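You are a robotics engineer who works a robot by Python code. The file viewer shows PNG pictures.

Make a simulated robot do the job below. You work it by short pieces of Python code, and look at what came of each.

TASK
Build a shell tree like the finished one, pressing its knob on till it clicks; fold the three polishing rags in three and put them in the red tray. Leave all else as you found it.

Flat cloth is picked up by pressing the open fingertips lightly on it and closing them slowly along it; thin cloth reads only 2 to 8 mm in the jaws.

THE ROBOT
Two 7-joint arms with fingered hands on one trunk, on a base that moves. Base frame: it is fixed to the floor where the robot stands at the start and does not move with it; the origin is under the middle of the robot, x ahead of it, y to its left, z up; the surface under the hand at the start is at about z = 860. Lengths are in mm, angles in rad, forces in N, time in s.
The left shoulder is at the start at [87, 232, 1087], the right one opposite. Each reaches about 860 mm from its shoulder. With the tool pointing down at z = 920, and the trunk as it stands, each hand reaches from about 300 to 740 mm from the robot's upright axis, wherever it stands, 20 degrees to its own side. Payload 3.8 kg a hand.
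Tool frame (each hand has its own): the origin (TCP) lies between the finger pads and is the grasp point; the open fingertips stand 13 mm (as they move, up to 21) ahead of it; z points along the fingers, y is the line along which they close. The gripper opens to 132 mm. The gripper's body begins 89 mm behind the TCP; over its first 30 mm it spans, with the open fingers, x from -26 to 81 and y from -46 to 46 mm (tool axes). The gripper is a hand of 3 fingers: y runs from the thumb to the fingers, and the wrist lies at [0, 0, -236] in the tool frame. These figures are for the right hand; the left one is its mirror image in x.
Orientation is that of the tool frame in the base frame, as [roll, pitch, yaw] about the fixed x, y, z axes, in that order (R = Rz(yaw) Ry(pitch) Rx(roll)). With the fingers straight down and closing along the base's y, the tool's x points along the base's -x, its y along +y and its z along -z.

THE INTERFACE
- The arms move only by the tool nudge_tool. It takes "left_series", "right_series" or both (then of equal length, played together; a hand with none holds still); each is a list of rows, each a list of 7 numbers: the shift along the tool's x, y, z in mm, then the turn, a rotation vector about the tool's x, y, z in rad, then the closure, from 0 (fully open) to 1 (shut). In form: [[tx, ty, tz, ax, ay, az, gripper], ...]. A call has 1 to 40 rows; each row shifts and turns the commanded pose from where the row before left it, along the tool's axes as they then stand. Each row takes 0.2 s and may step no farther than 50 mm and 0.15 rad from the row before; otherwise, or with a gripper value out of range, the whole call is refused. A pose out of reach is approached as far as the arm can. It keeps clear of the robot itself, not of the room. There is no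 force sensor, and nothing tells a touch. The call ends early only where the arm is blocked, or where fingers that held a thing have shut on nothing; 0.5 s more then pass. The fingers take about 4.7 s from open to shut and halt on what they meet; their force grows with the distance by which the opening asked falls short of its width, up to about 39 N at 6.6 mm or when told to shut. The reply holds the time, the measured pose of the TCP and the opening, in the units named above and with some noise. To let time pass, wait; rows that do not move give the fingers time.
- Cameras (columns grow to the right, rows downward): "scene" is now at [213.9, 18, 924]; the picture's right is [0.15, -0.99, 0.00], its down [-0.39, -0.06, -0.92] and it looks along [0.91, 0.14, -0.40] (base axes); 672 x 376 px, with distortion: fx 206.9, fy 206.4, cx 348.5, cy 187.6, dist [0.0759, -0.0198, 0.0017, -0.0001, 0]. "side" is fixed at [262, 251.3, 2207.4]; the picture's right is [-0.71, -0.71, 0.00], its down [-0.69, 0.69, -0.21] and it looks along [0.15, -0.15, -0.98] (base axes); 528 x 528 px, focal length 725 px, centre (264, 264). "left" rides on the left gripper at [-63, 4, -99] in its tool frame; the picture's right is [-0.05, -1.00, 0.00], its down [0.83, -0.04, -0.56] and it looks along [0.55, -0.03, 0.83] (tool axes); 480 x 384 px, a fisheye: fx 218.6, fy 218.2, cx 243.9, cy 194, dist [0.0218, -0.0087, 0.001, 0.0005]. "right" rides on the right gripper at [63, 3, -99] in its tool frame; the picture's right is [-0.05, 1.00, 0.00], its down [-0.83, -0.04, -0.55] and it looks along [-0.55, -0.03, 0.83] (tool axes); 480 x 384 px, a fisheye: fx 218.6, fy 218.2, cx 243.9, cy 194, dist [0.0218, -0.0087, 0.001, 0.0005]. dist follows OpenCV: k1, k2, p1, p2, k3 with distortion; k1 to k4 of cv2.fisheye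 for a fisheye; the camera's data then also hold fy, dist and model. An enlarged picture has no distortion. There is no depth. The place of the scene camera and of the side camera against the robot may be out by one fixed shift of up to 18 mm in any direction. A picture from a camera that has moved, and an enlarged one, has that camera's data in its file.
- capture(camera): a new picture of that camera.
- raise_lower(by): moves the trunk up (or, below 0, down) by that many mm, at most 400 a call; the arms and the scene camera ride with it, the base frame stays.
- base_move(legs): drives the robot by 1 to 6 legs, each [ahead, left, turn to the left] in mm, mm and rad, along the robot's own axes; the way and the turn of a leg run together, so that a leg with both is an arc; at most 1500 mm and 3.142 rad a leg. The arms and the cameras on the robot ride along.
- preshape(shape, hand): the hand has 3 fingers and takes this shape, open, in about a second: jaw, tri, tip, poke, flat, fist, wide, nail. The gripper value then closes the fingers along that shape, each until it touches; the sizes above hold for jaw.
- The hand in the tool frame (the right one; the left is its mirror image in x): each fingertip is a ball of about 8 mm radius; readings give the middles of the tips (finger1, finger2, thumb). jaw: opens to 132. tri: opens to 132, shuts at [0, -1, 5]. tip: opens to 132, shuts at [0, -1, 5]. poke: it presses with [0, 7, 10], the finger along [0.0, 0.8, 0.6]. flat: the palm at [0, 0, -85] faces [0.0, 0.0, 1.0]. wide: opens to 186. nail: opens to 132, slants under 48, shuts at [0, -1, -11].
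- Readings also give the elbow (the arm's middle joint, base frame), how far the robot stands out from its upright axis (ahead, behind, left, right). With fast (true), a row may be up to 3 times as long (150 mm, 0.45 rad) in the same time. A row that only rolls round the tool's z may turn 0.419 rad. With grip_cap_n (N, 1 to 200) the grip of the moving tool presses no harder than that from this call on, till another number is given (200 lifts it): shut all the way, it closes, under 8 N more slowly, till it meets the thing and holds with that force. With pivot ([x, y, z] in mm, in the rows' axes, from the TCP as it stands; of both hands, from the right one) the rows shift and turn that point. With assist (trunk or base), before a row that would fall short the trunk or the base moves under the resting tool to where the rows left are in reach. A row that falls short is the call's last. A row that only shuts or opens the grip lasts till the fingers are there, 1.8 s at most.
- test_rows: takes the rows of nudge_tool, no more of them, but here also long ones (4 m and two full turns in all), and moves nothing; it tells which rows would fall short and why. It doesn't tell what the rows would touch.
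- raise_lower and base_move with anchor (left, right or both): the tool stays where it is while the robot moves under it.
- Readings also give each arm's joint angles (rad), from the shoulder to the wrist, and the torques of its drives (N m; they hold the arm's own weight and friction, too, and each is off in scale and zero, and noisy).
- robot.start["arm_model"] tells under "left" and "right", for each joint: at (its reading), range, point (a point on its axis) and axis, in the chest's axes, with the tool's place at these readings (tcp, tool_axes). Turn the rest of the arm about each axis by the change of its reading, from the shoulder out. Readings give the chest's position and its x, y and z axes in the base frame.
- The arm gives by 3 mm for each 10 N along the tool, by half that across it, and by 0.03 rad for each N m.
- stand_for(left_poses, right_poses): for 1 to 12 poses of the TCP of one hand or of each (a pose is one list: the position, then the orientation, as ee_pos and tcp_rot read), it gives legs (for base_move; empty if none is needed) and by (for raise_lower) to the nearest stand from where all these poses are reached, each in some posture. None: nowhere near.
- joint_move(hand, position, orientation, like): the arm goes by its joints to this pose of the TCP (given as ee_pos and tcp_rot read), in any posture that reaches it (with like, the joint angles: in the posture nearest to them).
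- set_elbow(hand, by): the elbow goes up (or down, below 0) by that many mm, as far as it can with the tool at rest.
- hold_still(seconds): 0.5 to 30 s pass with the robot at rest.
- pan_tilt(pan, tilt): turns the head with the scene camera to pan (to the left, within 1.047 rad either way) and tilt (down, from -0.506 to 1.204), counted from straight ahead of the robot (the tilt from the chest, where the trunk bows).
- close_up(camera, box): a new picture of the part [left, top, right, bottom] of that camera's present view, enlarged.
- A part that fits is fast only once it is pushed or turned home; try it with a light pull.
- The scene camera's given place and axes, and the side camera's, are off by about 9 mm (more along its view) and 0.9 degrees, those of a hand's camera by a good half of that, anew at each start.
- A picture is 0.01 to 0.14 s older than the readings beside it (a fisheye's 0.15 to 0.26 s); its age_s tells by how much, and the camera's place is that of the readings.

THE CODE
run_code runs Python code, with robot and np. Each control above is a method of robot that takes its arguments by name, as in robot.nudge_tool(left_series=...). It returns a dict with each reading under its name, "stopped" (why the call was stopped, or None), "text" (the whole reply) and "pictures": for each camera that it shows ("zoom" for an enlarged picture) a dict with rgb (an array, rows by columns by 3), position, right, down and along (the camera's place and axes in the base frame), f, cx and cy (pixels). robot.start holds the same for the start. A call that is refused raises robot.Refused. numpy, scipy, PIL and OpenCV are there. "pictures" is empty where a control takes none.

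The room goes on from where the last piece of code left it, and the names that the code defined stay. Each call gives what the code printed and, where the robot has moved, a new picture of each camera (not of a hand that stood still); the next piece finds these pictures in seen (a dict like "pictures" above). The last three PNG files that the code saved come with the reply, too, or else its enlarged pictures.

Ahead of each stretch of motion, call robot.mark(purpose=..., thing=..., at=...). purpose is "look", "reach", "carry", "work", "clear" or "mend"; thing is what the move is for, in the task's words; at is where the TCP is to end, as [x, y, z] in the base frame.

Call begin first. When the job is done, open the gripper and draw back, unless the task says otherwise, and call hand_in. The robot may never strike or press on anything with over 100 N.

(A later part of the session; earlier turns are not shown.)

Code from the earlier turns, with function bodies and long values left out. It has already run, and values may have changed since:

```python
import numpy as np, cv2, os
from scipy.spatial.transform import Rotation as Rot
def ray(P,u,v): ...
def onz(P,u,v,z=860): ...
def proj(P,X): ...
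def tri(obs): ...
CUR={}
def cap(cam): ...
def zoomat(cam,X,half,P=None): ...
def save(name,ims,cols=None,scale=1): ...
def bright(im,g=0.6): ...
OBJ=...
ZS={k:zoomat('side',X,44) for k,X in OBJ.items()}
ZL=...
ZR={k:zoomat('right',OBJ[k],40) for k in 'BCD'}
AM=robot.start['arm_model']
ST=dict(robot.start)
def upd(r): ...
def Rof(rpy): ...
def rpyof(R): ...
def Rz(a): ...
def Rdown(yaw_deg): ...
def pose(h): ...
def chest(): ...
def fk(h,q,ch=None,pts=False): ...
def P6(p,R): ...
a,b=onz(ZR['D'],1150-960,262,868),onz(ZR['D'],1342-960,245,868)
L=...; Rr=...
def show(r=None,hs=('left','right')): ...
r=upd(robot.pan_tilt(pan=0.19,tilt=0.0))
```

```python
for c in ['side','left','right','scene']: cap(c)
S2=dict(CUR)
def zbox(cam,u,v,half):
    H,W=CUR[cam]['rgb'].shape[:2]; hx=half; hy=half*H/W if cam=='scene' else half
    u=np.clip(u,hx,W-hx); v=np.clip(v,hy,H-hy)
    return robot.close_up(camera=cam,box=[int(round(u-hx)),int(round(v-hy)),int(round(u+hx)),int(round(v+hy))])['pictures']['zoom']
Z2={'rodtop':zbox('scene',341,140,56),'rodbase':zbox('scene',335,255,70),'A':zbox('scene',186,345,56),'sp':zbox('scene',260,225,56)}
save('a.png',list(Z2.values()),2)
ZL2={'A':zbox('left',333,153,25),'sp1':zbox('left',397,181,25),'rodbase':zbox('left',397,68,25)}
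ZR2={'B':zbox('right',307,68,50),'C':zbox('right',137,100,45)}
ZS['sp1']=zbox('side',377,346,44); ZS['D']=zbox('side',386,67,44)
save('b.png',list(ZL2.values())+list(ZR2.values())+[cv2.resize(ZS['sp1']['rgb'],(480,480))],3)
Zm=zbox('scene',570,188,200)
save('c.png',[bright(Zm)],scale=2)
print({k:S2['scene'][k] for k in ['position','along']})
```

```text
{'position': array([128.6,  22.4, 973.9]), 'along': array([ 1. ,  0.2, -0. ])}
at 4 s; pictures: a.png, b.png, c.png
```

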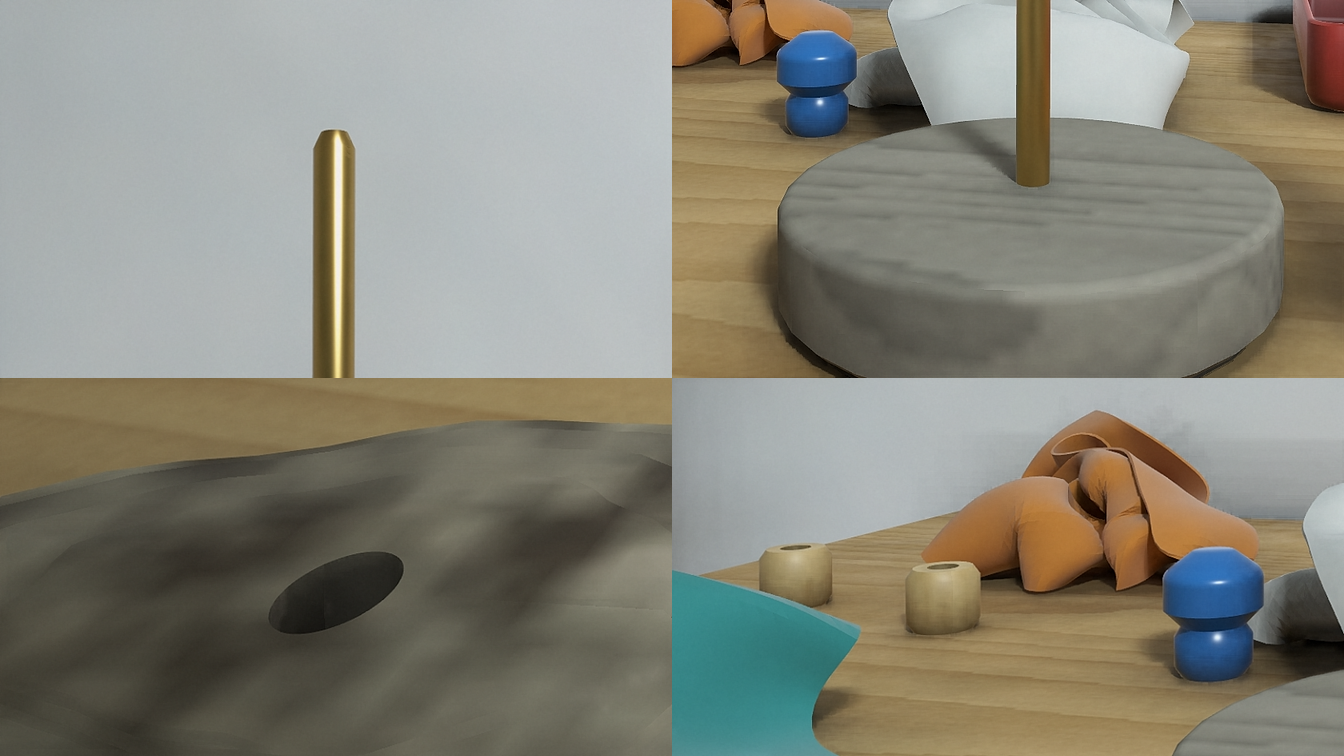

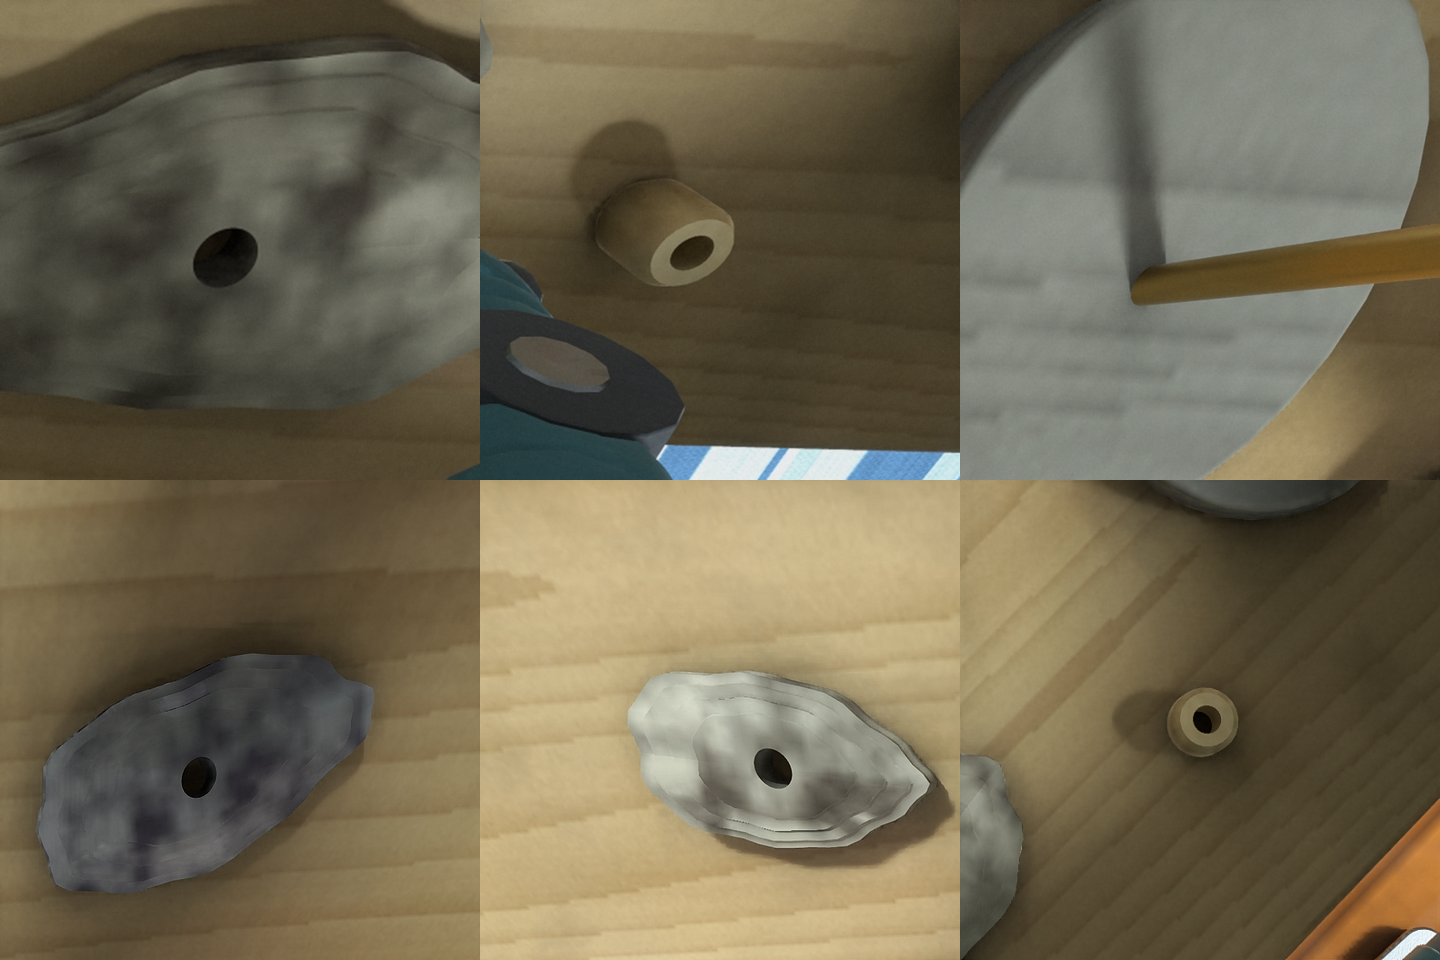

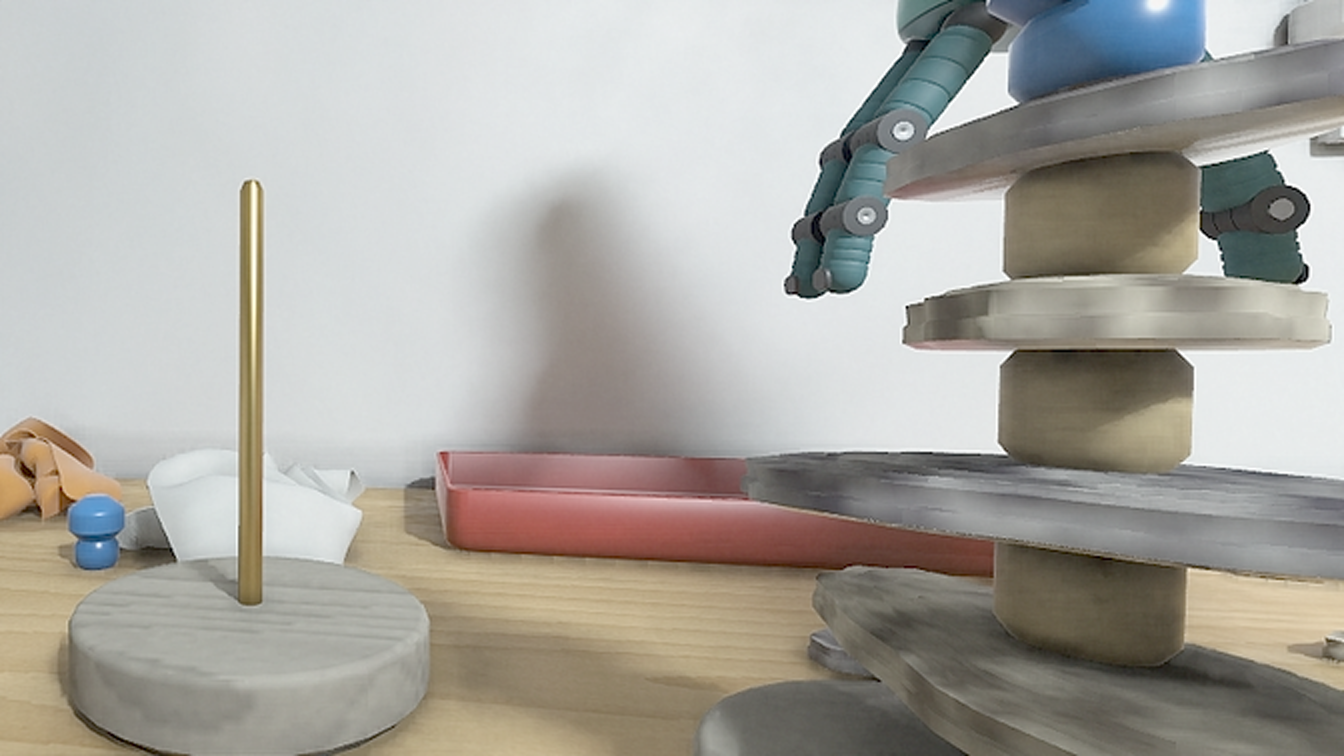

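```python
from scipy.optimize import least_squares
OBS=[]  # (cam, group, P, u, v, point)
def add(cam,g,P,u,v,pt): 
    P={k:v_ for k,v_ in P.items() if k!='rgb'}; OBS.append((cam,g,P,u,v,pt))
add('side','s',ZS['stand'],261,259,'rodbase'); add('side','s',ZS['stand'],278.5,182,'rodtop')
add('side','s',ZS['A'],261,264,'A'); add('side','s',ZS['B'],262,264,'B'); add('side','s',ZS['C'],261.5,267.5,'C'); add('side','s',ZS['D'],266,262.5,'D')
add('side','s',ZS['sp4'],261.5,264,'sp4'); add('side','s',ZS['sp2'],258.5,260.5,'sp2'); add('side','s',ZS['sp2'],45,381,'sp3'); add('side','s',ZS['sp1'],247*1.1,239.5*1.1,'sp1')
add('side','s',ZS['knob'],260,259,'knobtop')
add('left','l0',ZL['stand'],218,269,'rodbase'); add('left','l0',ZL['rodtop'],301,203,'rodtop'); add('left','l0',ZL['A'],237,222,'A'); add('left','l0',ZL['sp4'],291,290,'sp4')
add('right','r0',ZR['C'],381,281.5,'C'); add('right','r0',ZR['D'],279,267.5,'D')
add('left','l1',ZL2['A'],225.5,257.5,'A'); add('left','l1',ZL2['sp1'],212,253,'sp1'); add('left','l1',ZL2['rodbase'],186,286,'rodbase')
add('right','r1',ZR2['B'],199,297,'B'); add('right','r1',ZR2['C'],293,288.5,'C')
add('scene','c1',Z2['rodtop'],334,130,'rodtop'); add('scene','c1',Z2['rodbase'],362,181,'rodbase'); add('scene','c1',Z2['A'],336,214.5,'A')
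add('scene','c1',Z2['sp'],124,169,'sp3'); add('scene','c1',Z2['sp'],271.5,188,'sp2'); add('scene','c1',Z2['sp'],542,173,'knobtop')
PT={'rodbase':[372,68,884],'rodtop':[372,68,1025],'knobtop':[480,170,896]}
for k in 'ABCD': PT[k]=OBJ[k]
for k in range(1,5): PT['sp%d'%k]=OBJ['sp%d'%k]
CAMS=['side','scene','left','right']
CAL={c:np.zeros(6) for c in CAMS}
def corr(P,c6,off=np.zeros(3)):
    R=np.array([P['right'],P['down'],P['along']]).T
    Q=dict(P); Q['position']=np.array(P['position'])+R@c6[:3]+off
    R2=R@Rot.from_rotvec(c6[3:]).as_matrix()
    Q['right'],Q['down'],Q['along']=R2.T
    return Q
EXTRA=[]
def BA(verbose=True):
    pts=sorted({o[5] for o in OBS if isinstance(o[5],str)}); gs=sorted({o[1] for o in OBS})
    x0=np.concatenate([CAL[c] for c in CAMS]+[np.array(PT[p],float) for p in pts]+[np.zeros(3*len(gs))])
    sig={'side':(10,.012),'scene':(10,.012),'left':(3.5,.007),'right':(3.5,.007)}
    def un(x):
        return {c:x[6*i:6*i+6] for i,c in enumerate(CAMS)},{p:x[24+3*i:27+3*i] for i,p in enumerate(pts)},{g:x[24+3*len(pts)+3*i:27+3*len(pts)+3*i] for i,g in enumerate(gs)}
    def res(x,det=False):
        C,X,G=un(x); out=[]; d_=[]
        for cam,g,P,u,v,pt in OBS:
            if isinstance(pt,str): Q=corr(P,C[cam],G[g]); Xp=X[pt]
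            else: Q=corr(P,C[cam],G[g] if cam in('side','scene') else np.zeros(3)); Xp=pt
            o,d=ray(Q,u,v); e=(Xp-o)-d*((Xp-o)@d); out+=list(e/(0.4 if isinstance(pt,str) else 0.7)); d_.append((cam,g,pt if isinstance(pt,str) else 'fix',round(float(np.linalg.norm(e)),1)))
        if det: return d_
        for c in CAMS: out+=list(C[c][:3]/sig[c][0])+list(C[c][3:]/sig[c][1])
        for g in gs: out+=list(G[g]/(0.01 if g=='s' else 1.2))
        out+=list((X['rodtop']-X['rodbase'])[:2]/0.2)
        for ks in (['sp1','sp2','sp3','sp4'],list('ABCD')):
            ks=[k for k in ks if k in X]
            out+=[(X[k][2]-X[ks[0]][2])/(0.3 if ks[0][0]=='s' else 1.0) for k in ks[1:]]
        for f in EXTRA: out+=list(f(X))
        return np.array(out)
    s=least_squares(res,x0,x_scale='jac')
    C,X,G=un(s.x); CAL.update({c:C[c].copy() for c in C}); PT.update({p:X[p].copy() for p in X})
    if verbose:
        for c in CAMS: print(c,C[c][:3],np.degrees(C[c][3:]).round(2).tolist())
        for p in X: print(p,X[p])
        print({g:G[g].round(1).tolist() for g in G}); print([d for d in res(s.x,True) if d[3]>0.6])
    return G
G=BA()
```

```text
side [4.1 1.1 6.8] [-0.02, -0.13, 0.05]
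scene [ 5.8  0.5 13.4] [-1.39, 0.39, -0.18]
left [-4.2  5.4 -3.7] [-0.41, 0.15, 0.26]
right [-3.3 -1.7  5. ] [0.05, 0.04, -0.14]
A [243.3 127.3 882. ]
B [ 425.4 -167.6  882.3]
C [ 443.7 -339.   882.1]
D [ 577.2 -408.   882.1]
knobtop [474.7 171.3 905.2]
rodbase [369.2  69.2 894.5]
rodtop [ 369.2   69.3 1031.1]
sp1 [212.    8.4 890.5]
sp2 [505.5 277.4 890.5]
sp3 [524.4 347.4 890.5]
sp4 [444.  346.1 890.5]
{'c1': [0.2, -0.0, -0.0], 'l0': [-0.8, 0.0, 0.0], 'l1': [0.5, 0.5, 0.7], 'r0': [-0.3, -0.4, -0.1], 'r1': [0.4, -0.0, -0.5], 's': [-0.0, -0.0, -0.0]}
[]
at 4 s; pictures: none, as the robot has not moved
```

```python
def tipsW(h):
    p,R=pose(h); return [p+R@np.array(t) for t in ST[h+'_fingertips']]
def drawball(P,X,rad,cam=None,col=(255,255,0),im=None):
    Q=corr(P,CAL[cam]) if cam else P
    im=P['rgb'].copy() if im is None else im
    d=np.array(X)-Q['position']; D=np.linalg.norm(d); d/=D
    a=np.cross(d,[0.3,0.5,0.81]); a/=np.linalg.norm(a); b=np.cross(d,a)
    for t in np.linspace(0,2*np.pi,40,endpoint=False):
        uv=proj(Q,X+rad*(a*np.cos(t)+b*np.sin(t)))
        if np.all(np.abs(uv)<5000): cv2.circle(im,(int(round(uv[0])),int(round(uv[1]))),1,col,-1)
    uv=proj(Q,X)
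    if np.all(np.abs(uv)<5000): cv2.drawMarker(im,(int(round(uv[0])),int(round(uv[1]))),col,cv2.MARKER_CROSS,8)
    return im
TL,TR=tipsW('left'),tipsW('right')
ZF={'L_th':zbox('left',365,192,25),'L_f':zbox('left',122,185,35),'R_th':zbox('right',115,190,25),'R_f':zbox('right',390,180,35)}
ims=[]
for k,cam,T in [('L_th','left',TL),('L_f','left',TL),('R_th','right',TR),('R_f','right',TR)]:
    im=bright(ZF[k])
    for X in T: im=drawball(ZF[k],X,8,None,im=im); im=drawball(ZF[k],X,8,cam,(255,0,0),im=im)
    ims.append(im)
save('a.png',ims,2)
ZF.update({'S_Lth':zbox('scene',178,100,56),'S_Lf':zbox('scene',40,110,56),'S_Rf':zbox('scene',515,150,56)})
ims=[]
for k,T in [('S_Lth',TL),('S_Lf',TL),('S_Rf',TR)]:
    im=bright(ZF[k])
    for X in T: im=drawball(ZF[k],X,8,None,im=im); im=drawball(ZF[k],X,8,'scene',(255,0,0),im=im)
    ims.append(im)
save('b.png',ims,2)
ZF.update({'T_Lth':zbox('side',290,382,44),'T_Rf':zbox('side',342,165,44)})
ims=[]
for k,T in [('T_Lth',TL),('T_Rf',TR)]:
    im=bright(ZF[k])
    for X in T: im=drawball(ZF[k],X,8,None,im=im); im=drawball(ZF[k],X,8,'side',(255,0,0),im=im)
    ims.append(im)
save('c.png',ims,2)
```

```text
at 4 s; pictures: a.png, b.png, c.png
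```

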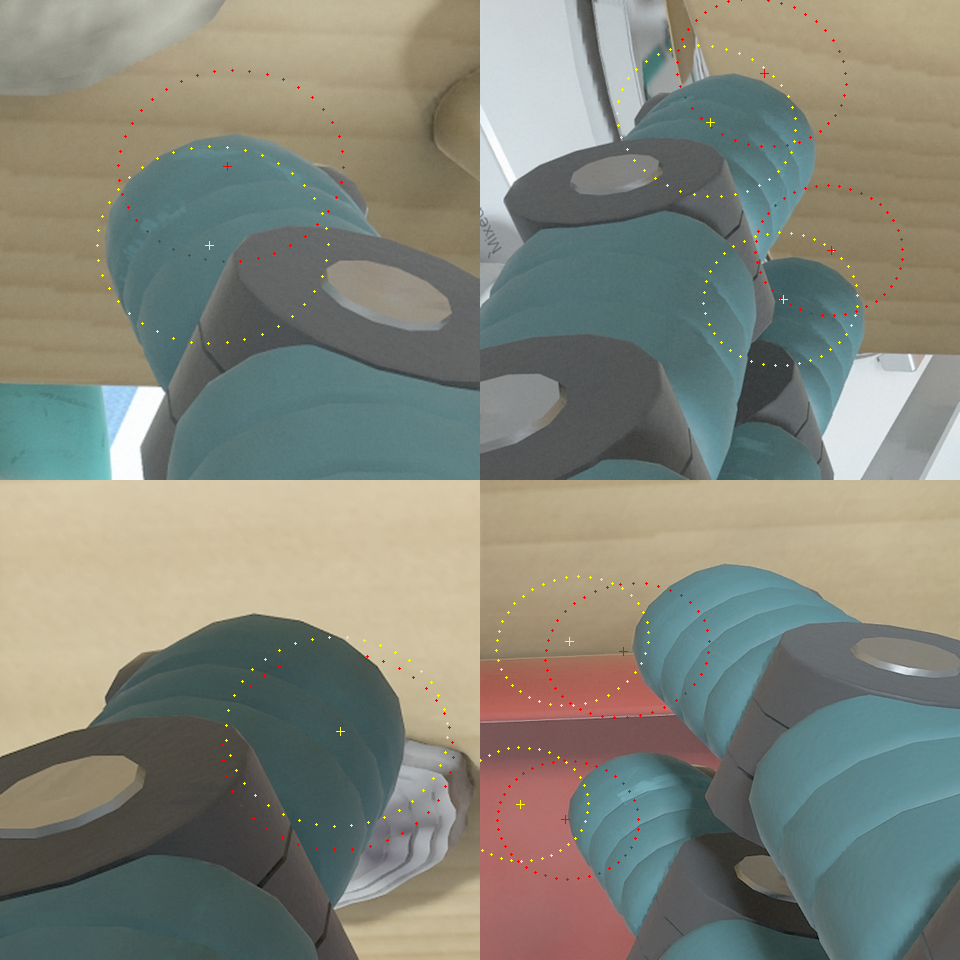

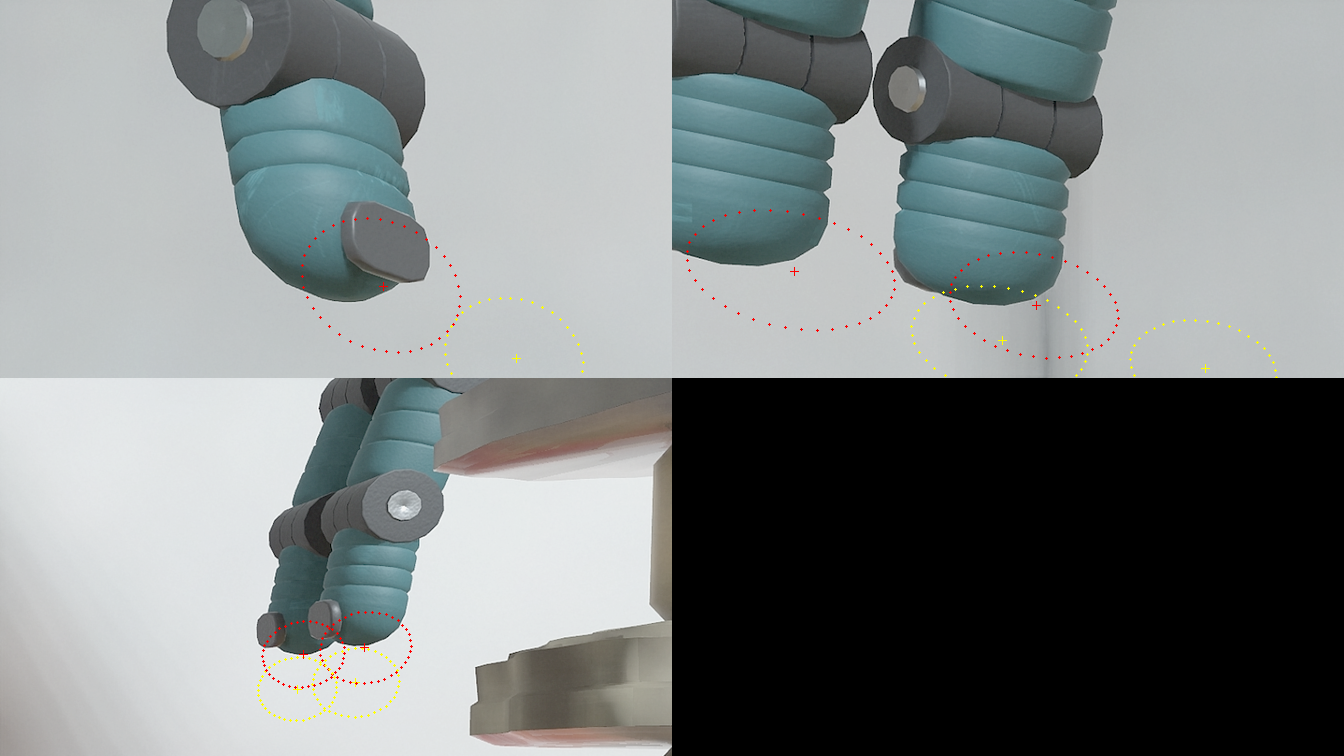

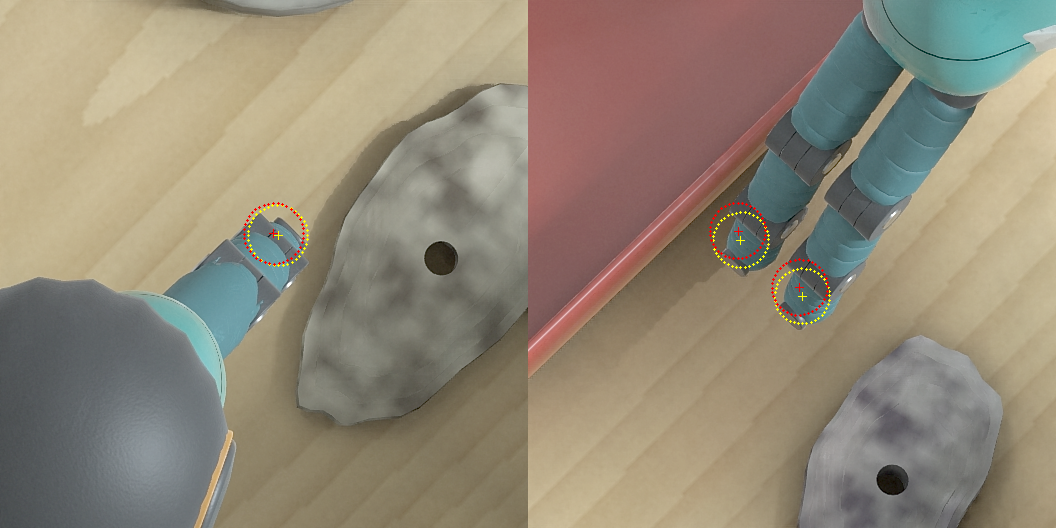

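```python
def BA(verbose=True):
    pts=sorted({o[5] for o in OBS if isinstance(o[5],str)}); gs=sorted({o[1] for o in OBS}|{o[5][1] for o in OBS if not isinstance(o[5],str)})
    x0=np.concatenate([CAL[c] for c in CAMS]+[np.array(PT[p],float) for p in pts]+[np.zeros(3*len(gs))])
    sig={'side':(10,.012),'scene':(10,.012),'left':(3.5,.007),'right':(3.5,.007)}
    RAYS=[]
    for cam,g,P,u,v,pt in OBS:
        o,d=ray(P,u,v); R=np.array([P['right'],P['down'],P['along']]).T; RAYS.append((o,R,np.linalg.solve(R,d)))
    def un(x):
        return {c:x[6*i:6*i+6] for i,c in enumerate(CAMS)},{p:x[24+3*i:27+3*i] for i,p in enumerate(pts)},{g:x[24+3*len(pts)+3*i:27+3*len(pts)+3*i] for i,g in enumerate(gs)}
    def res(x,det=False):
        C,X,G=un(x); out=[]; d_=[]
        RC={c:Rot.from_rotvec(C[c][3:]).as_matrix() for c in CAMS}
        for (cam,g,P,u,v,pt),(o,R,dc) in zip(OBS,RAYS):
            Xp=X[pt] if isinstance(pt,str) else pt[0]+G[pt[1]]
            o=o+R@C[cam][:3]+G[g]; d=R@RC[cam]@dc; d=d/np.linalg.norm(d)
            e=(Xp-o)-d*((Xp-o)@d); out+=list(e/(0.4 if isinstance(pt,str) else 0.7)); d_.append((cam,g,pt if isinstance(pt,str) else 'tip',round(float(np.linalg.norm(e)),1)))
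        if det: return d_
        for c in CAMS: out+=list(C[c][:3]/sig[c][0])+list(C[c][3:]/sig[c][1])
        for g in gs: out+=list(G[g]/(0.01 if g=='s' else 1.8))
        out+=list((X['rodtop']-X['rodbase'])[:2]/0.2)
        for ks in (['sp1','sp2','sp3','sp4'],list('ABCD')):
            ks=[k for k in ks if k in X]
            out+=[(X[k][2]-X[ks[0]][2])/(0.3 if ks[0][0]=='s' else 1.0) for k in ks[1:]]
        for f in EXTRA: out+=list(f(X))
        return np.array(out)
    s=least_squares(res,x0,x_scale='jac')
    C,X,G=un(s.x); CAL.update({c:C[c].copy() for c in C}); PT.update({p:X[p].copy() for p in X})
    if verbose:
        for c in CAMS: print(c,C[c][:3],np.degrees(C[c][3:]).round(2).tolist())
        for p in X: print(p,X[p],end='; ')
        print(); print({g:G[g].round(1).tolist() for g in G}); print([d for d in res(s.x,True) if d[3]>0.6])
    return G
add('left','l1',ZF['L_th'],218,237,(TL[2],'l1')); add('left','l1',ZF['L_f'],243,151,(TL[0],'l1')); add('left','l1',ZF['L_f'],306,322,(TL[1],'l1'))
add('right','r1',ZF['R_th'],292,232,(TR[2],'r1')); add('right','r1',ZF['R_f'],243,154,(TR[0],'r1')); add('right','r1',ZF['R_f'],165,333,(TR[1],'r1'))
add('scene','c1',ZF['S_Lth'],322,233,(TL[2],'l1')); add('scene','c1',ZF['S_Lf'],307,252,(TL[0],'l1')); add('scene','c1',ZF['S_Lf'],51,205,(TL[1],'l1'))
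add('scene','c1',ZF['S_Rf'],365,232,(TR[0],'r1')); add('scene','c1',ZF['S_Rf'],300,244,(TR[1],'r1'))
add('side','s',ZF['T_Rf'],213,242,(TR[1],'r1')); add('side','s',ZF['T_Rf'],277,297,(TR[0],'r1'))
G=BA()
Q=corr(Z2['sp'],CAL['scene'],G['c1'])
def zat(Q,u,v,xy):
    o,d=ray(Q,u,v); t=((np.array(xy[:2])-o[:2])@d[:2])/(d[:2]@d[:2]); return o+t*d
print('sp2 bottom',zat(Q,271,248,PT['sp2']),'knob bottom',zat(Q,542,293,PT['knobtop']),'cap',zat(Q,542,192,PT['knobtop']),zat(Q,542,225,PT['knobtop']),'waist',zat(Q,542,245,PT['knobtop']))
```

```text
side [5.1 1.2 9.3] [0.17, -0.22, 0.05]
scene [ 9.8  6.8 16.6] [-1.49, 0.36, -0.26]
left [-1.8 -2.2 -0.4] [-0.36, 0.33, 0.47]
right [-5.5  0.  15. ] [0.32, -0.28, -0.45]
A [247.7 124.3 874.6]; B [ 430.7 -172.   875. ]; C [ 449.3 -344.5  874.8]; D [ 583.5 -413.9  874.5]; knobtop [479.9 168.5 897.6]; rodbase [373.8  66.  887.3]; rodtop [ 373.7   66.  1024.2]; sp1 [216.    4.6 882.6]; sp2 [510.9 275.  882.7]; sp3 [529.9 345.4 882.6]; sp4 [449.2 343.8 882.6]; 
{'c1': [0.6, -0.2, -0.2], 'l0': [-0.6, 0.8, 0.0], 'l1': [0.5, 1.0, -0.0], 'r0': [-0.4, -1.1, -0.2], 'r1': [0.0, -0.4, 0.7], 's': [-0.0, -0.0, -0.0]}
[('left', 'l1', 'tip', 1.5), ('left', 'l1', 'tip', 1.1), ('left', 'l1', 'tip', 1.0), ('right', 'r1', 'tip', 1.4), ('right', 'r1', 'tip', 0.9), ('scene', 'c1', 'tip', 1.4), ('scene', 'c1', 'tip', 0.9)]
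sp2 bottom [510.6 275.3 863.4] knob bottom [480.  168.4 863.6] cap [480.  168.3 892.3] [480.  168.4 882.9] waist [480.  168.4 877.3]
at 4 s; pictures: none, as the robot has not moved
```

```python
from scipy.spatial.transform import Slerp
GRIP={'left':0.0,'right':0.0}
def g_of(op): return float(np.clip(1-op/132.,0,1))
def dense(h,wps,rad=25,start=None):
    p0,R0=start or pose(h); K=[(p0,R0,GRIP[h])]
    for w in wps:
        p,R,g=(list(w)+[None,None])[:3]
        K.append((K[-1][0] if p is None else np.array(p,float),K[-1][1] if R is None else R,K[-1][2] if g is None else g))
    return K
def sample(K,u,rad):
    # u in [0,len(K)-1]; corners of the position path are rounded
    n=len(K)-1; i=min(int(u),n-1); t=u-i
    a,b=K[i],K[i+1]
    p=a[0]+(b[0]-a[0])*t
    for j in (i,i+1):
        if 0<j<n and rad>0:
            v0=K[j][0]-K[j-1][0]; v1=K[j+1][0]-K[j][0]; l0,l1=np.linalg.norm(v0),np.linalg.norm(v1)
            if l0>1e-6 and l1>1e-6:
                r=min(rad,l0/2,l1/2); s=t*l1 if j==i else -(1-t)*l0
                if abs(s)<r:
                    w=(s+r)/(2*r); p=(1-w)**2*(K[j][0]-v0/l0*r)+2*w*(1-w)*K[j][0]+w*w*(K[j][0]+v1/l1*r)
    R=a[1]@Rot.from_rotvec(Rot.from_matrix(a[1].T@b[1]).as_rotvec()*t).as_matrix()
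    return p,R,a[2]+(b[2]-a[2])*t
def plan(paths,v=40,w=0.13,rad=25,gs=0.06,ease=2,starts={}):
    Ks={h:dense(h,paths[h],start=starts.get(h)) for h in paths}
    ns={len(K) for K in Ks.values()}; assert len(ns)==1,'same number of waypoints'
    n=ns.pop()-1; vs=v if isinstance(v,(list,tuple)) else [v]*n
    c=[]
    for i in range(n):
        c.append(max([1e-3]+[max(np.linalg.norm(K[i+1][0]-K[i][0])/vs[i],Rot.from_matrix(K[i][1].T@K[i+1][1]).magnitude()/w,abs(K[i+1][2]-K[i][2])/gs) for K in Ks.values()]))
    T=sum(c); cum=np.concatenate([[0],np.cumsum(c)])
    N=1
    while True:
        sp=np.array([min(1,(k+1)/(ease+1),(N-k)/(ease+1)) for k in range(N)])
        if sp.sum()>=T or (N==1 and T<0.34): break
        N+=1
    us=np.interp(np.cumsum(sp)/sp.sum()*T,cum,np.arange(n+1))
    out={}
    for h,K in Ks.items():
        p,R,_=K[0]; rows=[]
        for u in us:
            p2,R2,g=sample(K,u,rad)
            rows.append([float(x) for x in R.T@(p2-p)]+[float(x) for x in Rot.from_matrix(R.T@R2).as_rotvec()]+[float(np.clip(g,0,1))]); p,R=p2,R2
        out[h]=rows
    return out
LOG=[]
def run(rows,test=True,**kw):
    N=len(next(iter(rows.values())))
    for s in range(0,N,40):
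        a={h+'_series':rows[h][s:s+40] for h in rows}
        if test:
            t=robot.test_rows(**a)['text']
            if not OKT(t): print('TEST:',t); raise RuntimeError('would fall short')
        r=upd(robot.nudge_tool(**a,**kw))
        for h in rows: GRIP[h]=a[h+'_series'][-1][6]; LOG.append((h,ST[h+'_shape'],GRIP[h],ST[h+'_opening'],ST[h+'_fingertips']))
        for c,P in r['pictures'].items(): CUR[c]=P
        if r['stopped'] or 'short' in r['text']: print('STOP:',r['stopped'],r['text'][-300:]); return r
    return r
def go(h,wps,v=40,w=0.13,rad=25,gs=0.06,ease=2,test=True,**kw):
    return run(plan({h:wps},v,w,rad,gs,ease),test,**kw)
def test(paths,**k):
    rows=plan(paths,**k); print(len(next(iter(rows.values()))),'rows:',robot.test_rows(**{h+'_series':rows[h][:40] for h in rows})['text'])
test({'left':[([216,5,925],Rdown(0),g_of(46)),([216,5,880],)]})
test({'left':[([216,5,925],Rdown(0),g_of(46)),([216,5,880],),([216,5,960],),([300,40,1060],),([373,66,1060],),([373,66,950],)]})
```

```text
14 rows: every row is in reach
left fingertips at the last pose, as now bent (base frame): [[228.0, 79.0, 875.0], [204.0, 79.0, 875.0], [216.0, -70.0, 876.0]]
25 rows: every row is in reach
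left fingertips at the last pose, as now bent (base frame): [[385.0, 140.0, 945.0], [361.0, 140.0, 945.0], [373.0, -9.0, 945.0]]
at 4 s; pictures: scene, side
```

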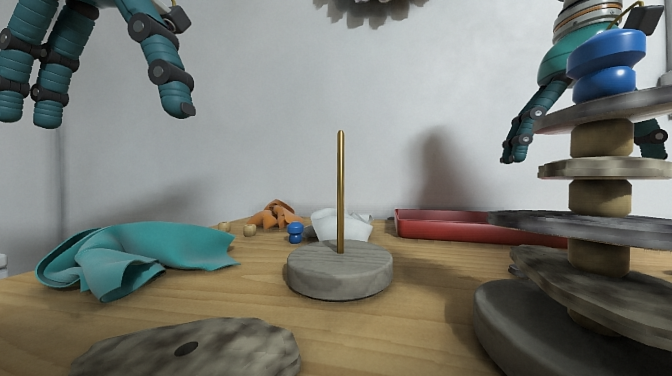

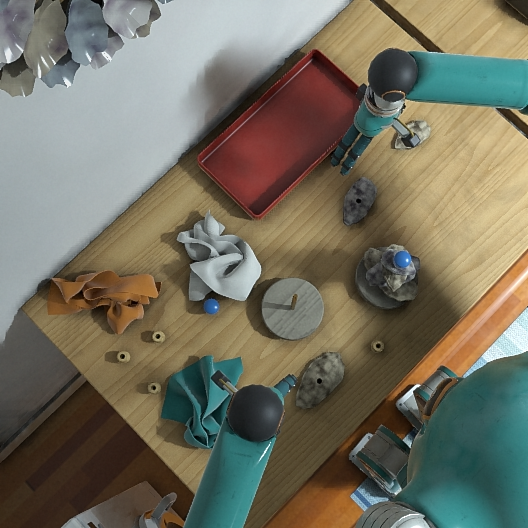

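```python
def OKT(t): return t.startswith('every row is in reach')
robot.mark(purpose='reach', thing='first spacer of the shell tree', at=[216,5,884])
r=go('left',[([216,5,925],Rdown(0),g_of(46))],gs=0.045); show(r,['left'])
def cz(cam,X,half):
    return zoomat(cam,X,half,P=corr(CUR[cam],CAL[cam])|{'rgb':CUR[cam]['rgb']})
def C_(P,cam): return corr(P,CAL[cam])
def circ(P,cam,X,rad,im=None,col=(255,0,0),n=(0,0,1)):
    Q=C_(P,cam); im=bright(P,0.75) if im is None else im
    n=np.array(n,float); a=np.cross(n,[0.31,0.9,0.1]); a/=np.linalg.norm(a); b=np.cross(n,a)
    for t in np.linspace(0,2*np.pi,24,endpoint=False):
        uv=proj(Q,np.array(X)+rad*(a*np.cos(t)+b*np.sin(t)))
        if np.all(np.abs(uv)<5000): cv2.circle(im,(int(round(uv[0])),int(round(uv[1]))),1,col,-1)
    return im
Z=cz('left',PT['sp1'],60)
im=circ(Z,'left',PT['sp1'],5)
for X in tipsW('left'): im=drawball(Z,X,8,'left',im=im)
save('a.png',[im],scale=2); print(proj(C_(Z,'left'),PT['sp1']))
```

```text
stopped: None t 8.3
left [215.9   5.5 924.3] yaw 0.0 tilt 0.1 open 44.2 tips [[-11.9, 30.2, 4.9], [12.0, 30.3, 5.3], [0.5, -31.0, 5.0]] q [2.431, 0.798, -1.48, 2.257, -1.204, 1.309, 0.351] elbow [289.2, 287.0, 1227.9]
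base [-88.4, 0.3, 0.001] chest [-43.0, -0.0, 1072.7]
[-197.9  212.3]
at 8 s; pictures: scene, left, side, a.png
```

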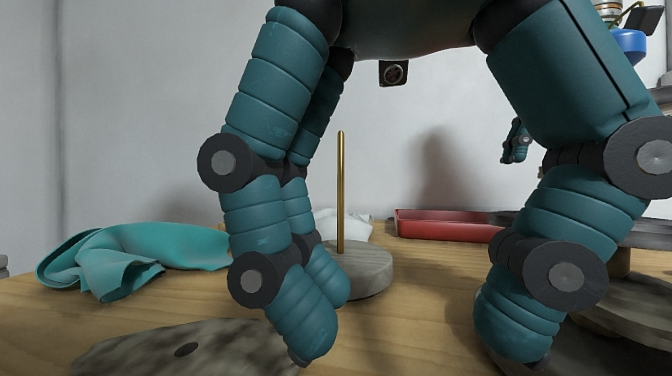

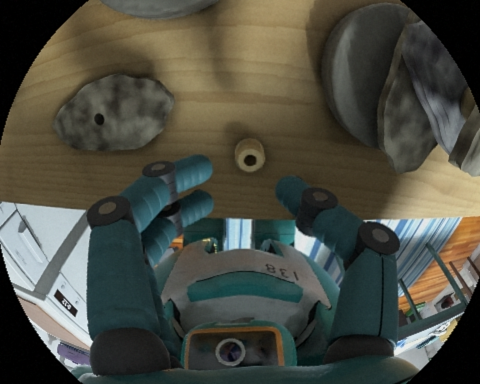

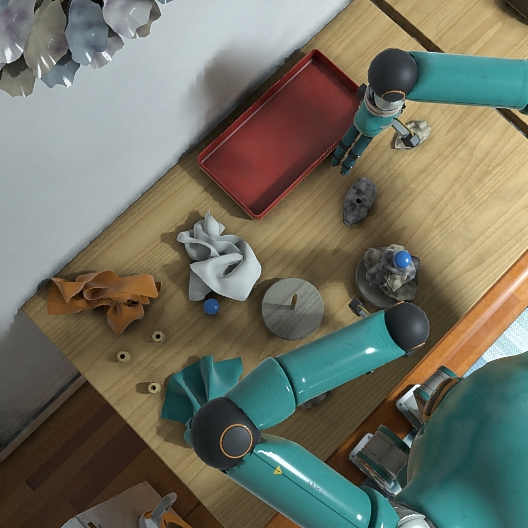

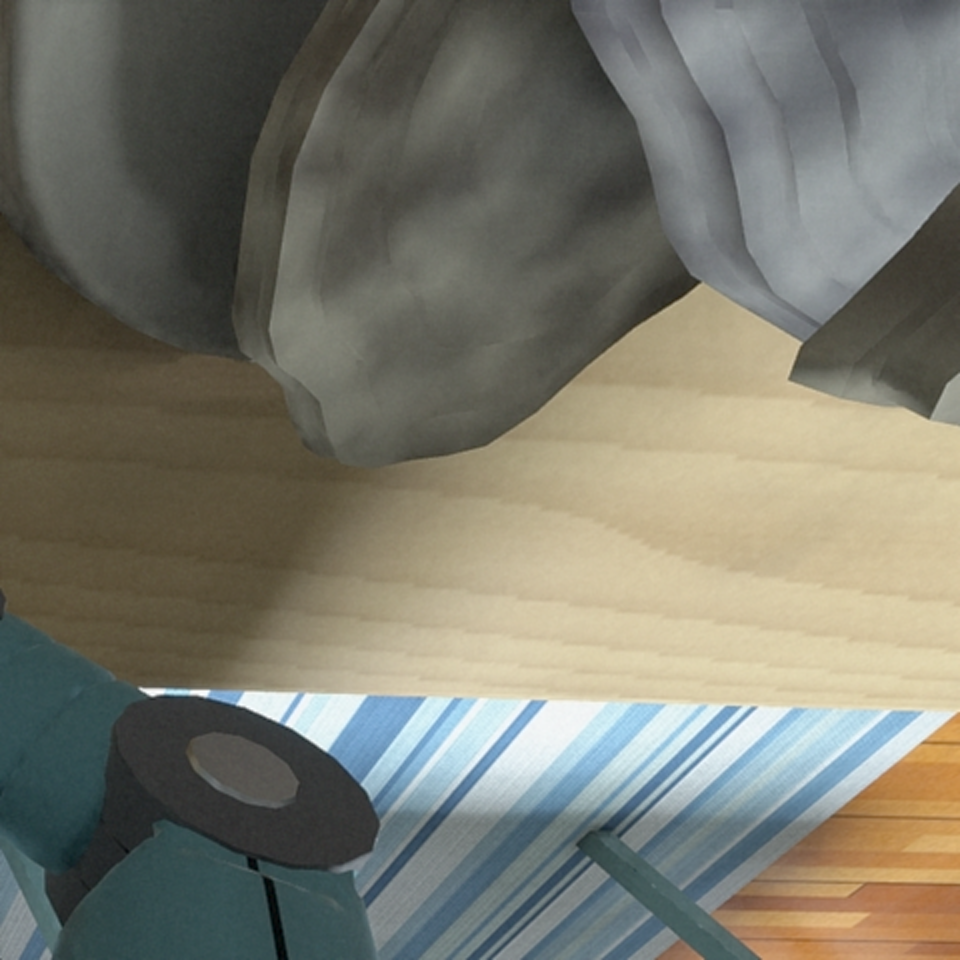

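```python
def cz(cam,X,half):
    P=cap(cam); return zoomat(cam,X,half,P=corr(P,CAL[cam]))
def darkblob(P,uv,r=60,frac=0.5):
    im=cv2.GaussianBlur(P['rgb'].astype(np.float32).mean(2),(0,0),1.0)
    return im
Z=cz('left',PT['sp1']+[0,0,10],60)
im=circ(Z,'left',PT['sp1'],5)
for X in tipsW('left'): im=drawball(Z,X,8,'left',im=im)
ZA=cz('left',PT['A'],40)
save('a.png',[im,circ(ZA,'left',PT['A'],5)],scale=1.5); print(proj(C_(Z,'left'),PT['sp1']),proj(C_(ZA,'left'),PT['A']))
```

```text
[239.4 229.6] [295.2 280.1]
at 8 s; pictures: a.png
```

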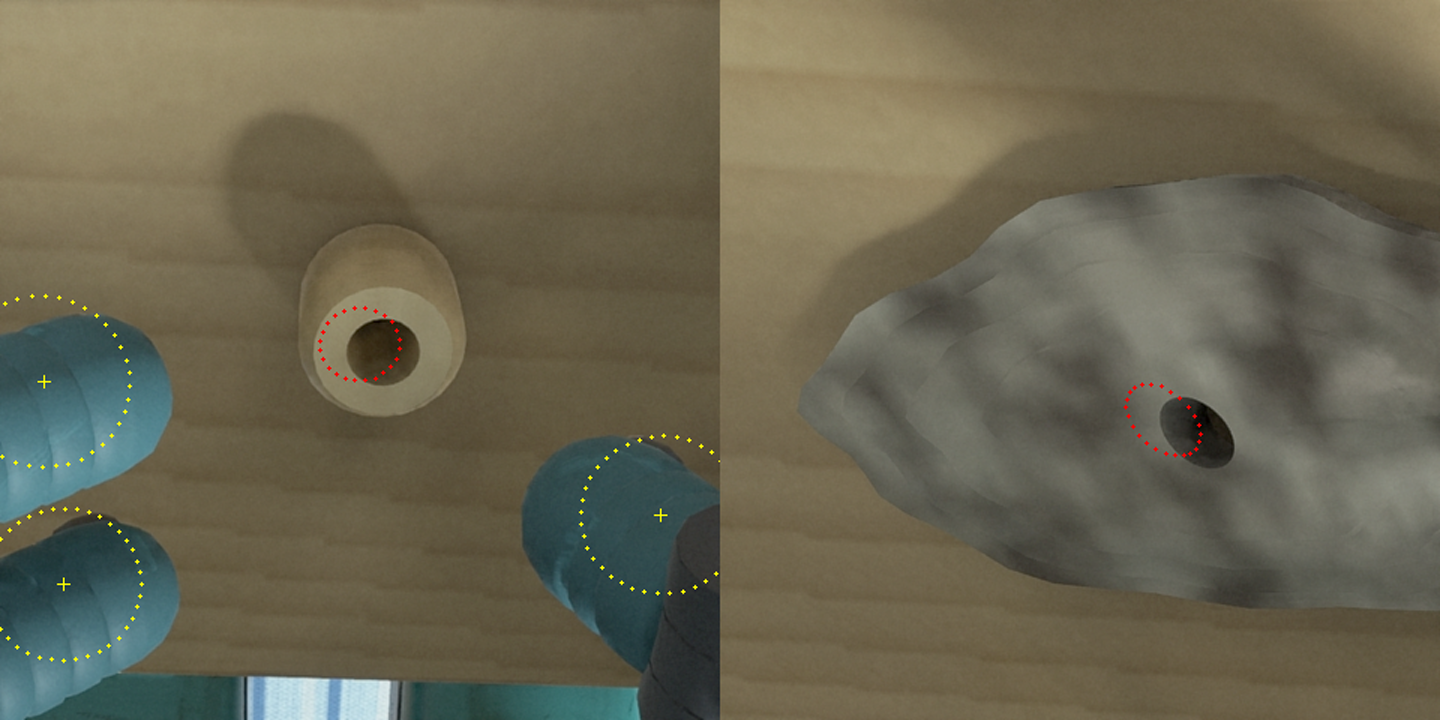

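```python
r=upd(robot.capture(camera='left')); show(None,['left'])
add('left','l2',Z,383/1.5,352/1.5,'sp1'); add('left','l2',ZA,(1197.5-720)/1.5,432.5/1.5,'A')
print(onz(C_(Z,'left'),383/1.5,352/1.5,882.6), onz(C_(ZA,'left'),(1197.5-720)/1.5,432.5/1.5,874.6))
cap('scene'); Zs=zbox('scene',400,290,150)
im=bright(Zs)
for X in tipsW('left'): im=drawball(Zs,X,8,'scene',im=im)
save('a.png',[im],scale=2)
```

```text
left [215.9   5.5 924.3] yaw 0.0 tilt 0.1 open 44.2 tips [[-11.9, 30.2, 4.9], [12.0, 30.3, 5.3], [0.5, -31.0, 5.0]] q [2.431, 0.798, -1.48, 2.257, -1.204, 1.309, 0.351] elbow [289.2, 287.0, 1227.9]
base [-88.4, 0.3, 0.001] chest [-43.0, -0.0, 1072.7]
[215.1   1.6 882.6] [246.2 119.8 874.6]
at 8 s; pictures: a.png
```

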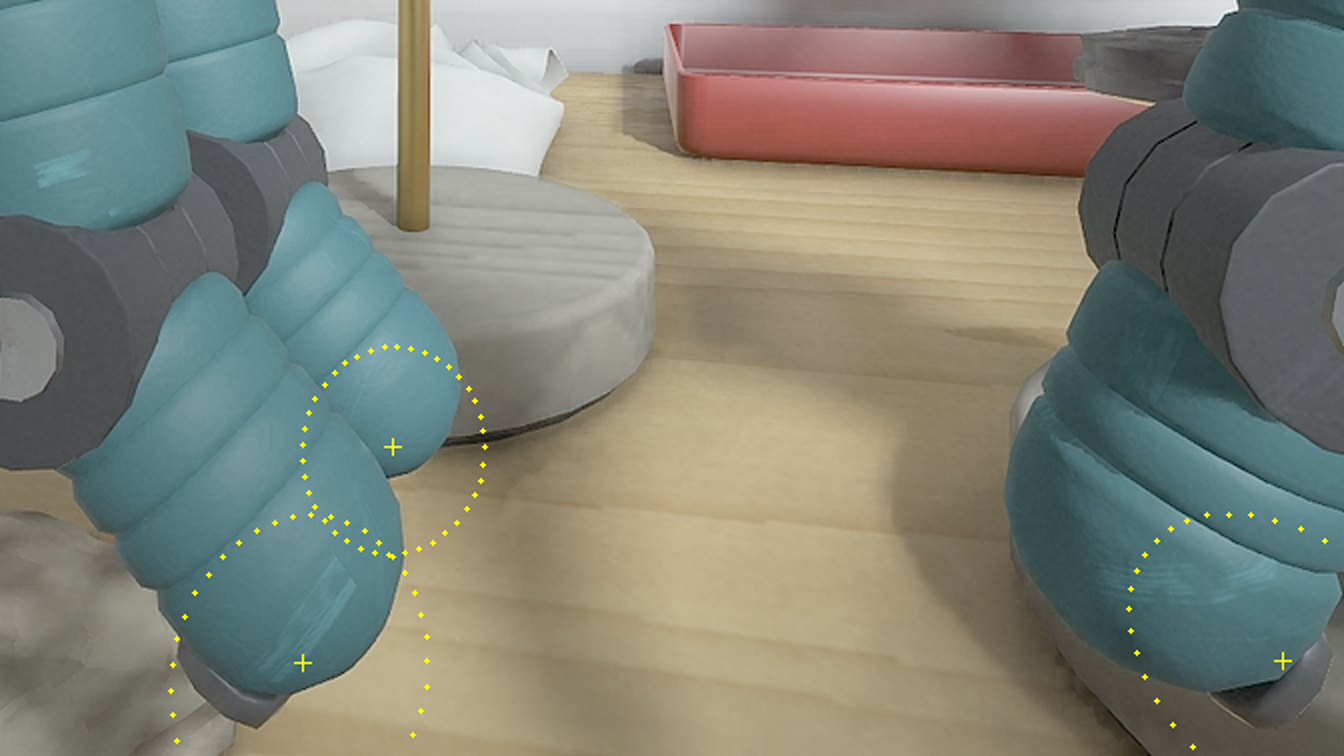

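```python
T=tipsW('left')
for n,(a,b),X in [('f1',((87,400),(372,375)),T[0]),('f2',((102,597),(280,560)),T[1]),('th',((607,520),(1160,545)),T[2])]:
    print(n,X,tri([(C_(Z,'left'),a[0]/1.5,a[1]/1.5),(C_(Zs,'scene'),b[0]/2,b[1]/2)]), onz(C_(Z,'left'),a[0]/1.5,a[1]/1.5,X[2]))
# the two cameras see each other
Zc=zbox('scene',393,73,56); Zh=zbox('left',231,351,25)
print(proj(C_(Zc,'scene'),C_(CUR['left'],'left')['position']),proj(Zc,CUR['left']['position']),proj(C_(Zh,'left'),C_(CUR['scene'],'scene')['position']),proj(Zh,CUR['scene']['position']))
save('a.png',[bright(Zc),bright(Zh)])
```

```text
f1 [227.8  35.7 919.5] (array([227.9,  34.2, 924.8]), [3.5, 3.5]) [226.   31.7 919.5]
f2 [203.9  35.8 919. ] (array([204.9,  34.2, 924. ]), [3.4, 3.4]) [202.3  31.9 919. ]
th [215.4 -25.5 919.2] (array([217.6, -19.1, 924.4]), [0.4, 0.4]) [214.5 -20.2 919.2]
[364.6 297.1] [436.7 440.3] [210.8 -25.8] [127.  114.6]
at 8 s; pictures: a.png
```

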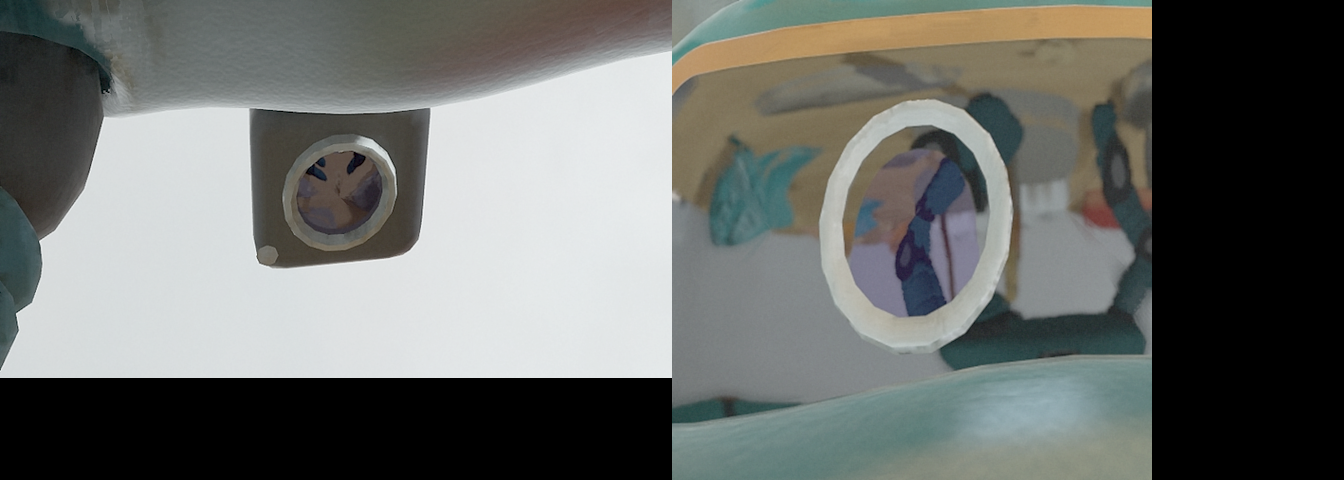

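```python
Zb=cz('left',[372,66,887],40)
G=BA()
print('told-frame target',PT['sp1']-G['l2'])
```

```text
side [5.9 0.7 8.5] [0.16, -0.23, 0.01]
scene [10.5  7.2 15.9] [-1.5, 0.32, -0.26]
left [-1.9 -2.2 -0.6] [-0.37, 0.35, 0.44]
right [-5.6  0.1 15. ] [0.34, -0.26, -0.48]
A [247.1 123.6 874. ]; B [ 430.5 -172.8  874.5]; C [ 449.2 -345.4  874.3]; D [ 583.7 -414.8  874. ]; knobtop [479.6 168.  897.1]; rodbase [373.4  65.4 886.8]; rodtop [ 373.4   65.4 1023.9]; sp1 [215.5   3.8 882.1]; sp2 [510.5 274.7 882.1]; sp3 [529.5 345.1 882.1]; sp4 [448.8 343.6 882.1]; 
{'c1': [0.6, -0.2, -0.2], 'l0': [-1.1, 0.4, -0.3], 'l1': [-0.1, 0.5, -0.4], 'l2': [1.2, 2.3, 1.1], 'r0': [-0.4, -1.6, -0.3], 'r1': [-0.1, -1.1, 0.3], 's': [-0.0, -0.0, -0.0]}
[('left', 'l1', 'tip', 1.5), ('left', 'l1', 'tip', 1.1), ('left', 'l1', 'tip', 1.0), ('right', 'r1', 'tip', 1.4), ('right', 'r1', 'tip', 0.8), ('scene', 'c1', 'tip', 1.4), ('scene', 'c1', 'tip', 0.8)]
told-frame target [214.3   1.6 881. ]
at 8 s; pictures: 110_zoom.png
```

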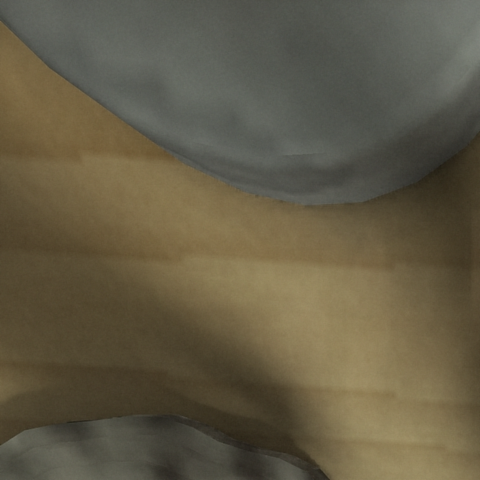

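```python
def grip(h,g,cap_n=None,n=1):
    kw={} if cap_n is None else {'grip_cap_n':cap_n}
    hs=[h] if isinstance(h,str) else h
    return run({k:[[0,0,0,0,0,0,g]]*n for k in hs},test=False,**kw)
r=go('left',[([215.3,-0.5,900],Rdown(0)),([215.3,-0.5,877],)],v=16); show(r,['left'])
r=grip('left',1.0,12); show(r,['left'])
Z=cz('left',pose('left')[0],60)
im=bright(Z,.75)
for X in tipsW('left'): im=drawball(Z,X,8,'left',im=im)
save('a.png',[im],scale=1.5)
```

```text
stopped: None t 10.0
left [214.9  -0.7 877.2] yaw -0.1 tilt 0.2 open 45.6 tips [[-11.8, 31.2, 4.9], [11.7, 31.6, 4.8], [-0.4, -31.4, 4.2]] q [2.354, 0.73, -1.553, 2.271, -1.347, 1.251, 0.417] elbow [303.0, 269.9, 1201.0]
base [-88.4, 0.3, 0.001] chest [-43.1, -0.1, 1072.7]
stopped: None t 12.1
left [215.   -0.7 877.2] yaw -0.1 tilt 0.2 open 12.9 tips [[-11.9, 14.2, 4.6], [12.0, 17.3, 4.7], [-0.1, -13.7, 4.3]] q [2.354, 0.73, -1.553, 2.271, -1.347, 1.251, 0.417] elbow [303.0, 269.9, 1201.0]
base [-88.4, 0.3, 0.001] chest [-43.0, -0.0, 1072.7]
at 12 s; pictures: scene, left, side, a.png
```

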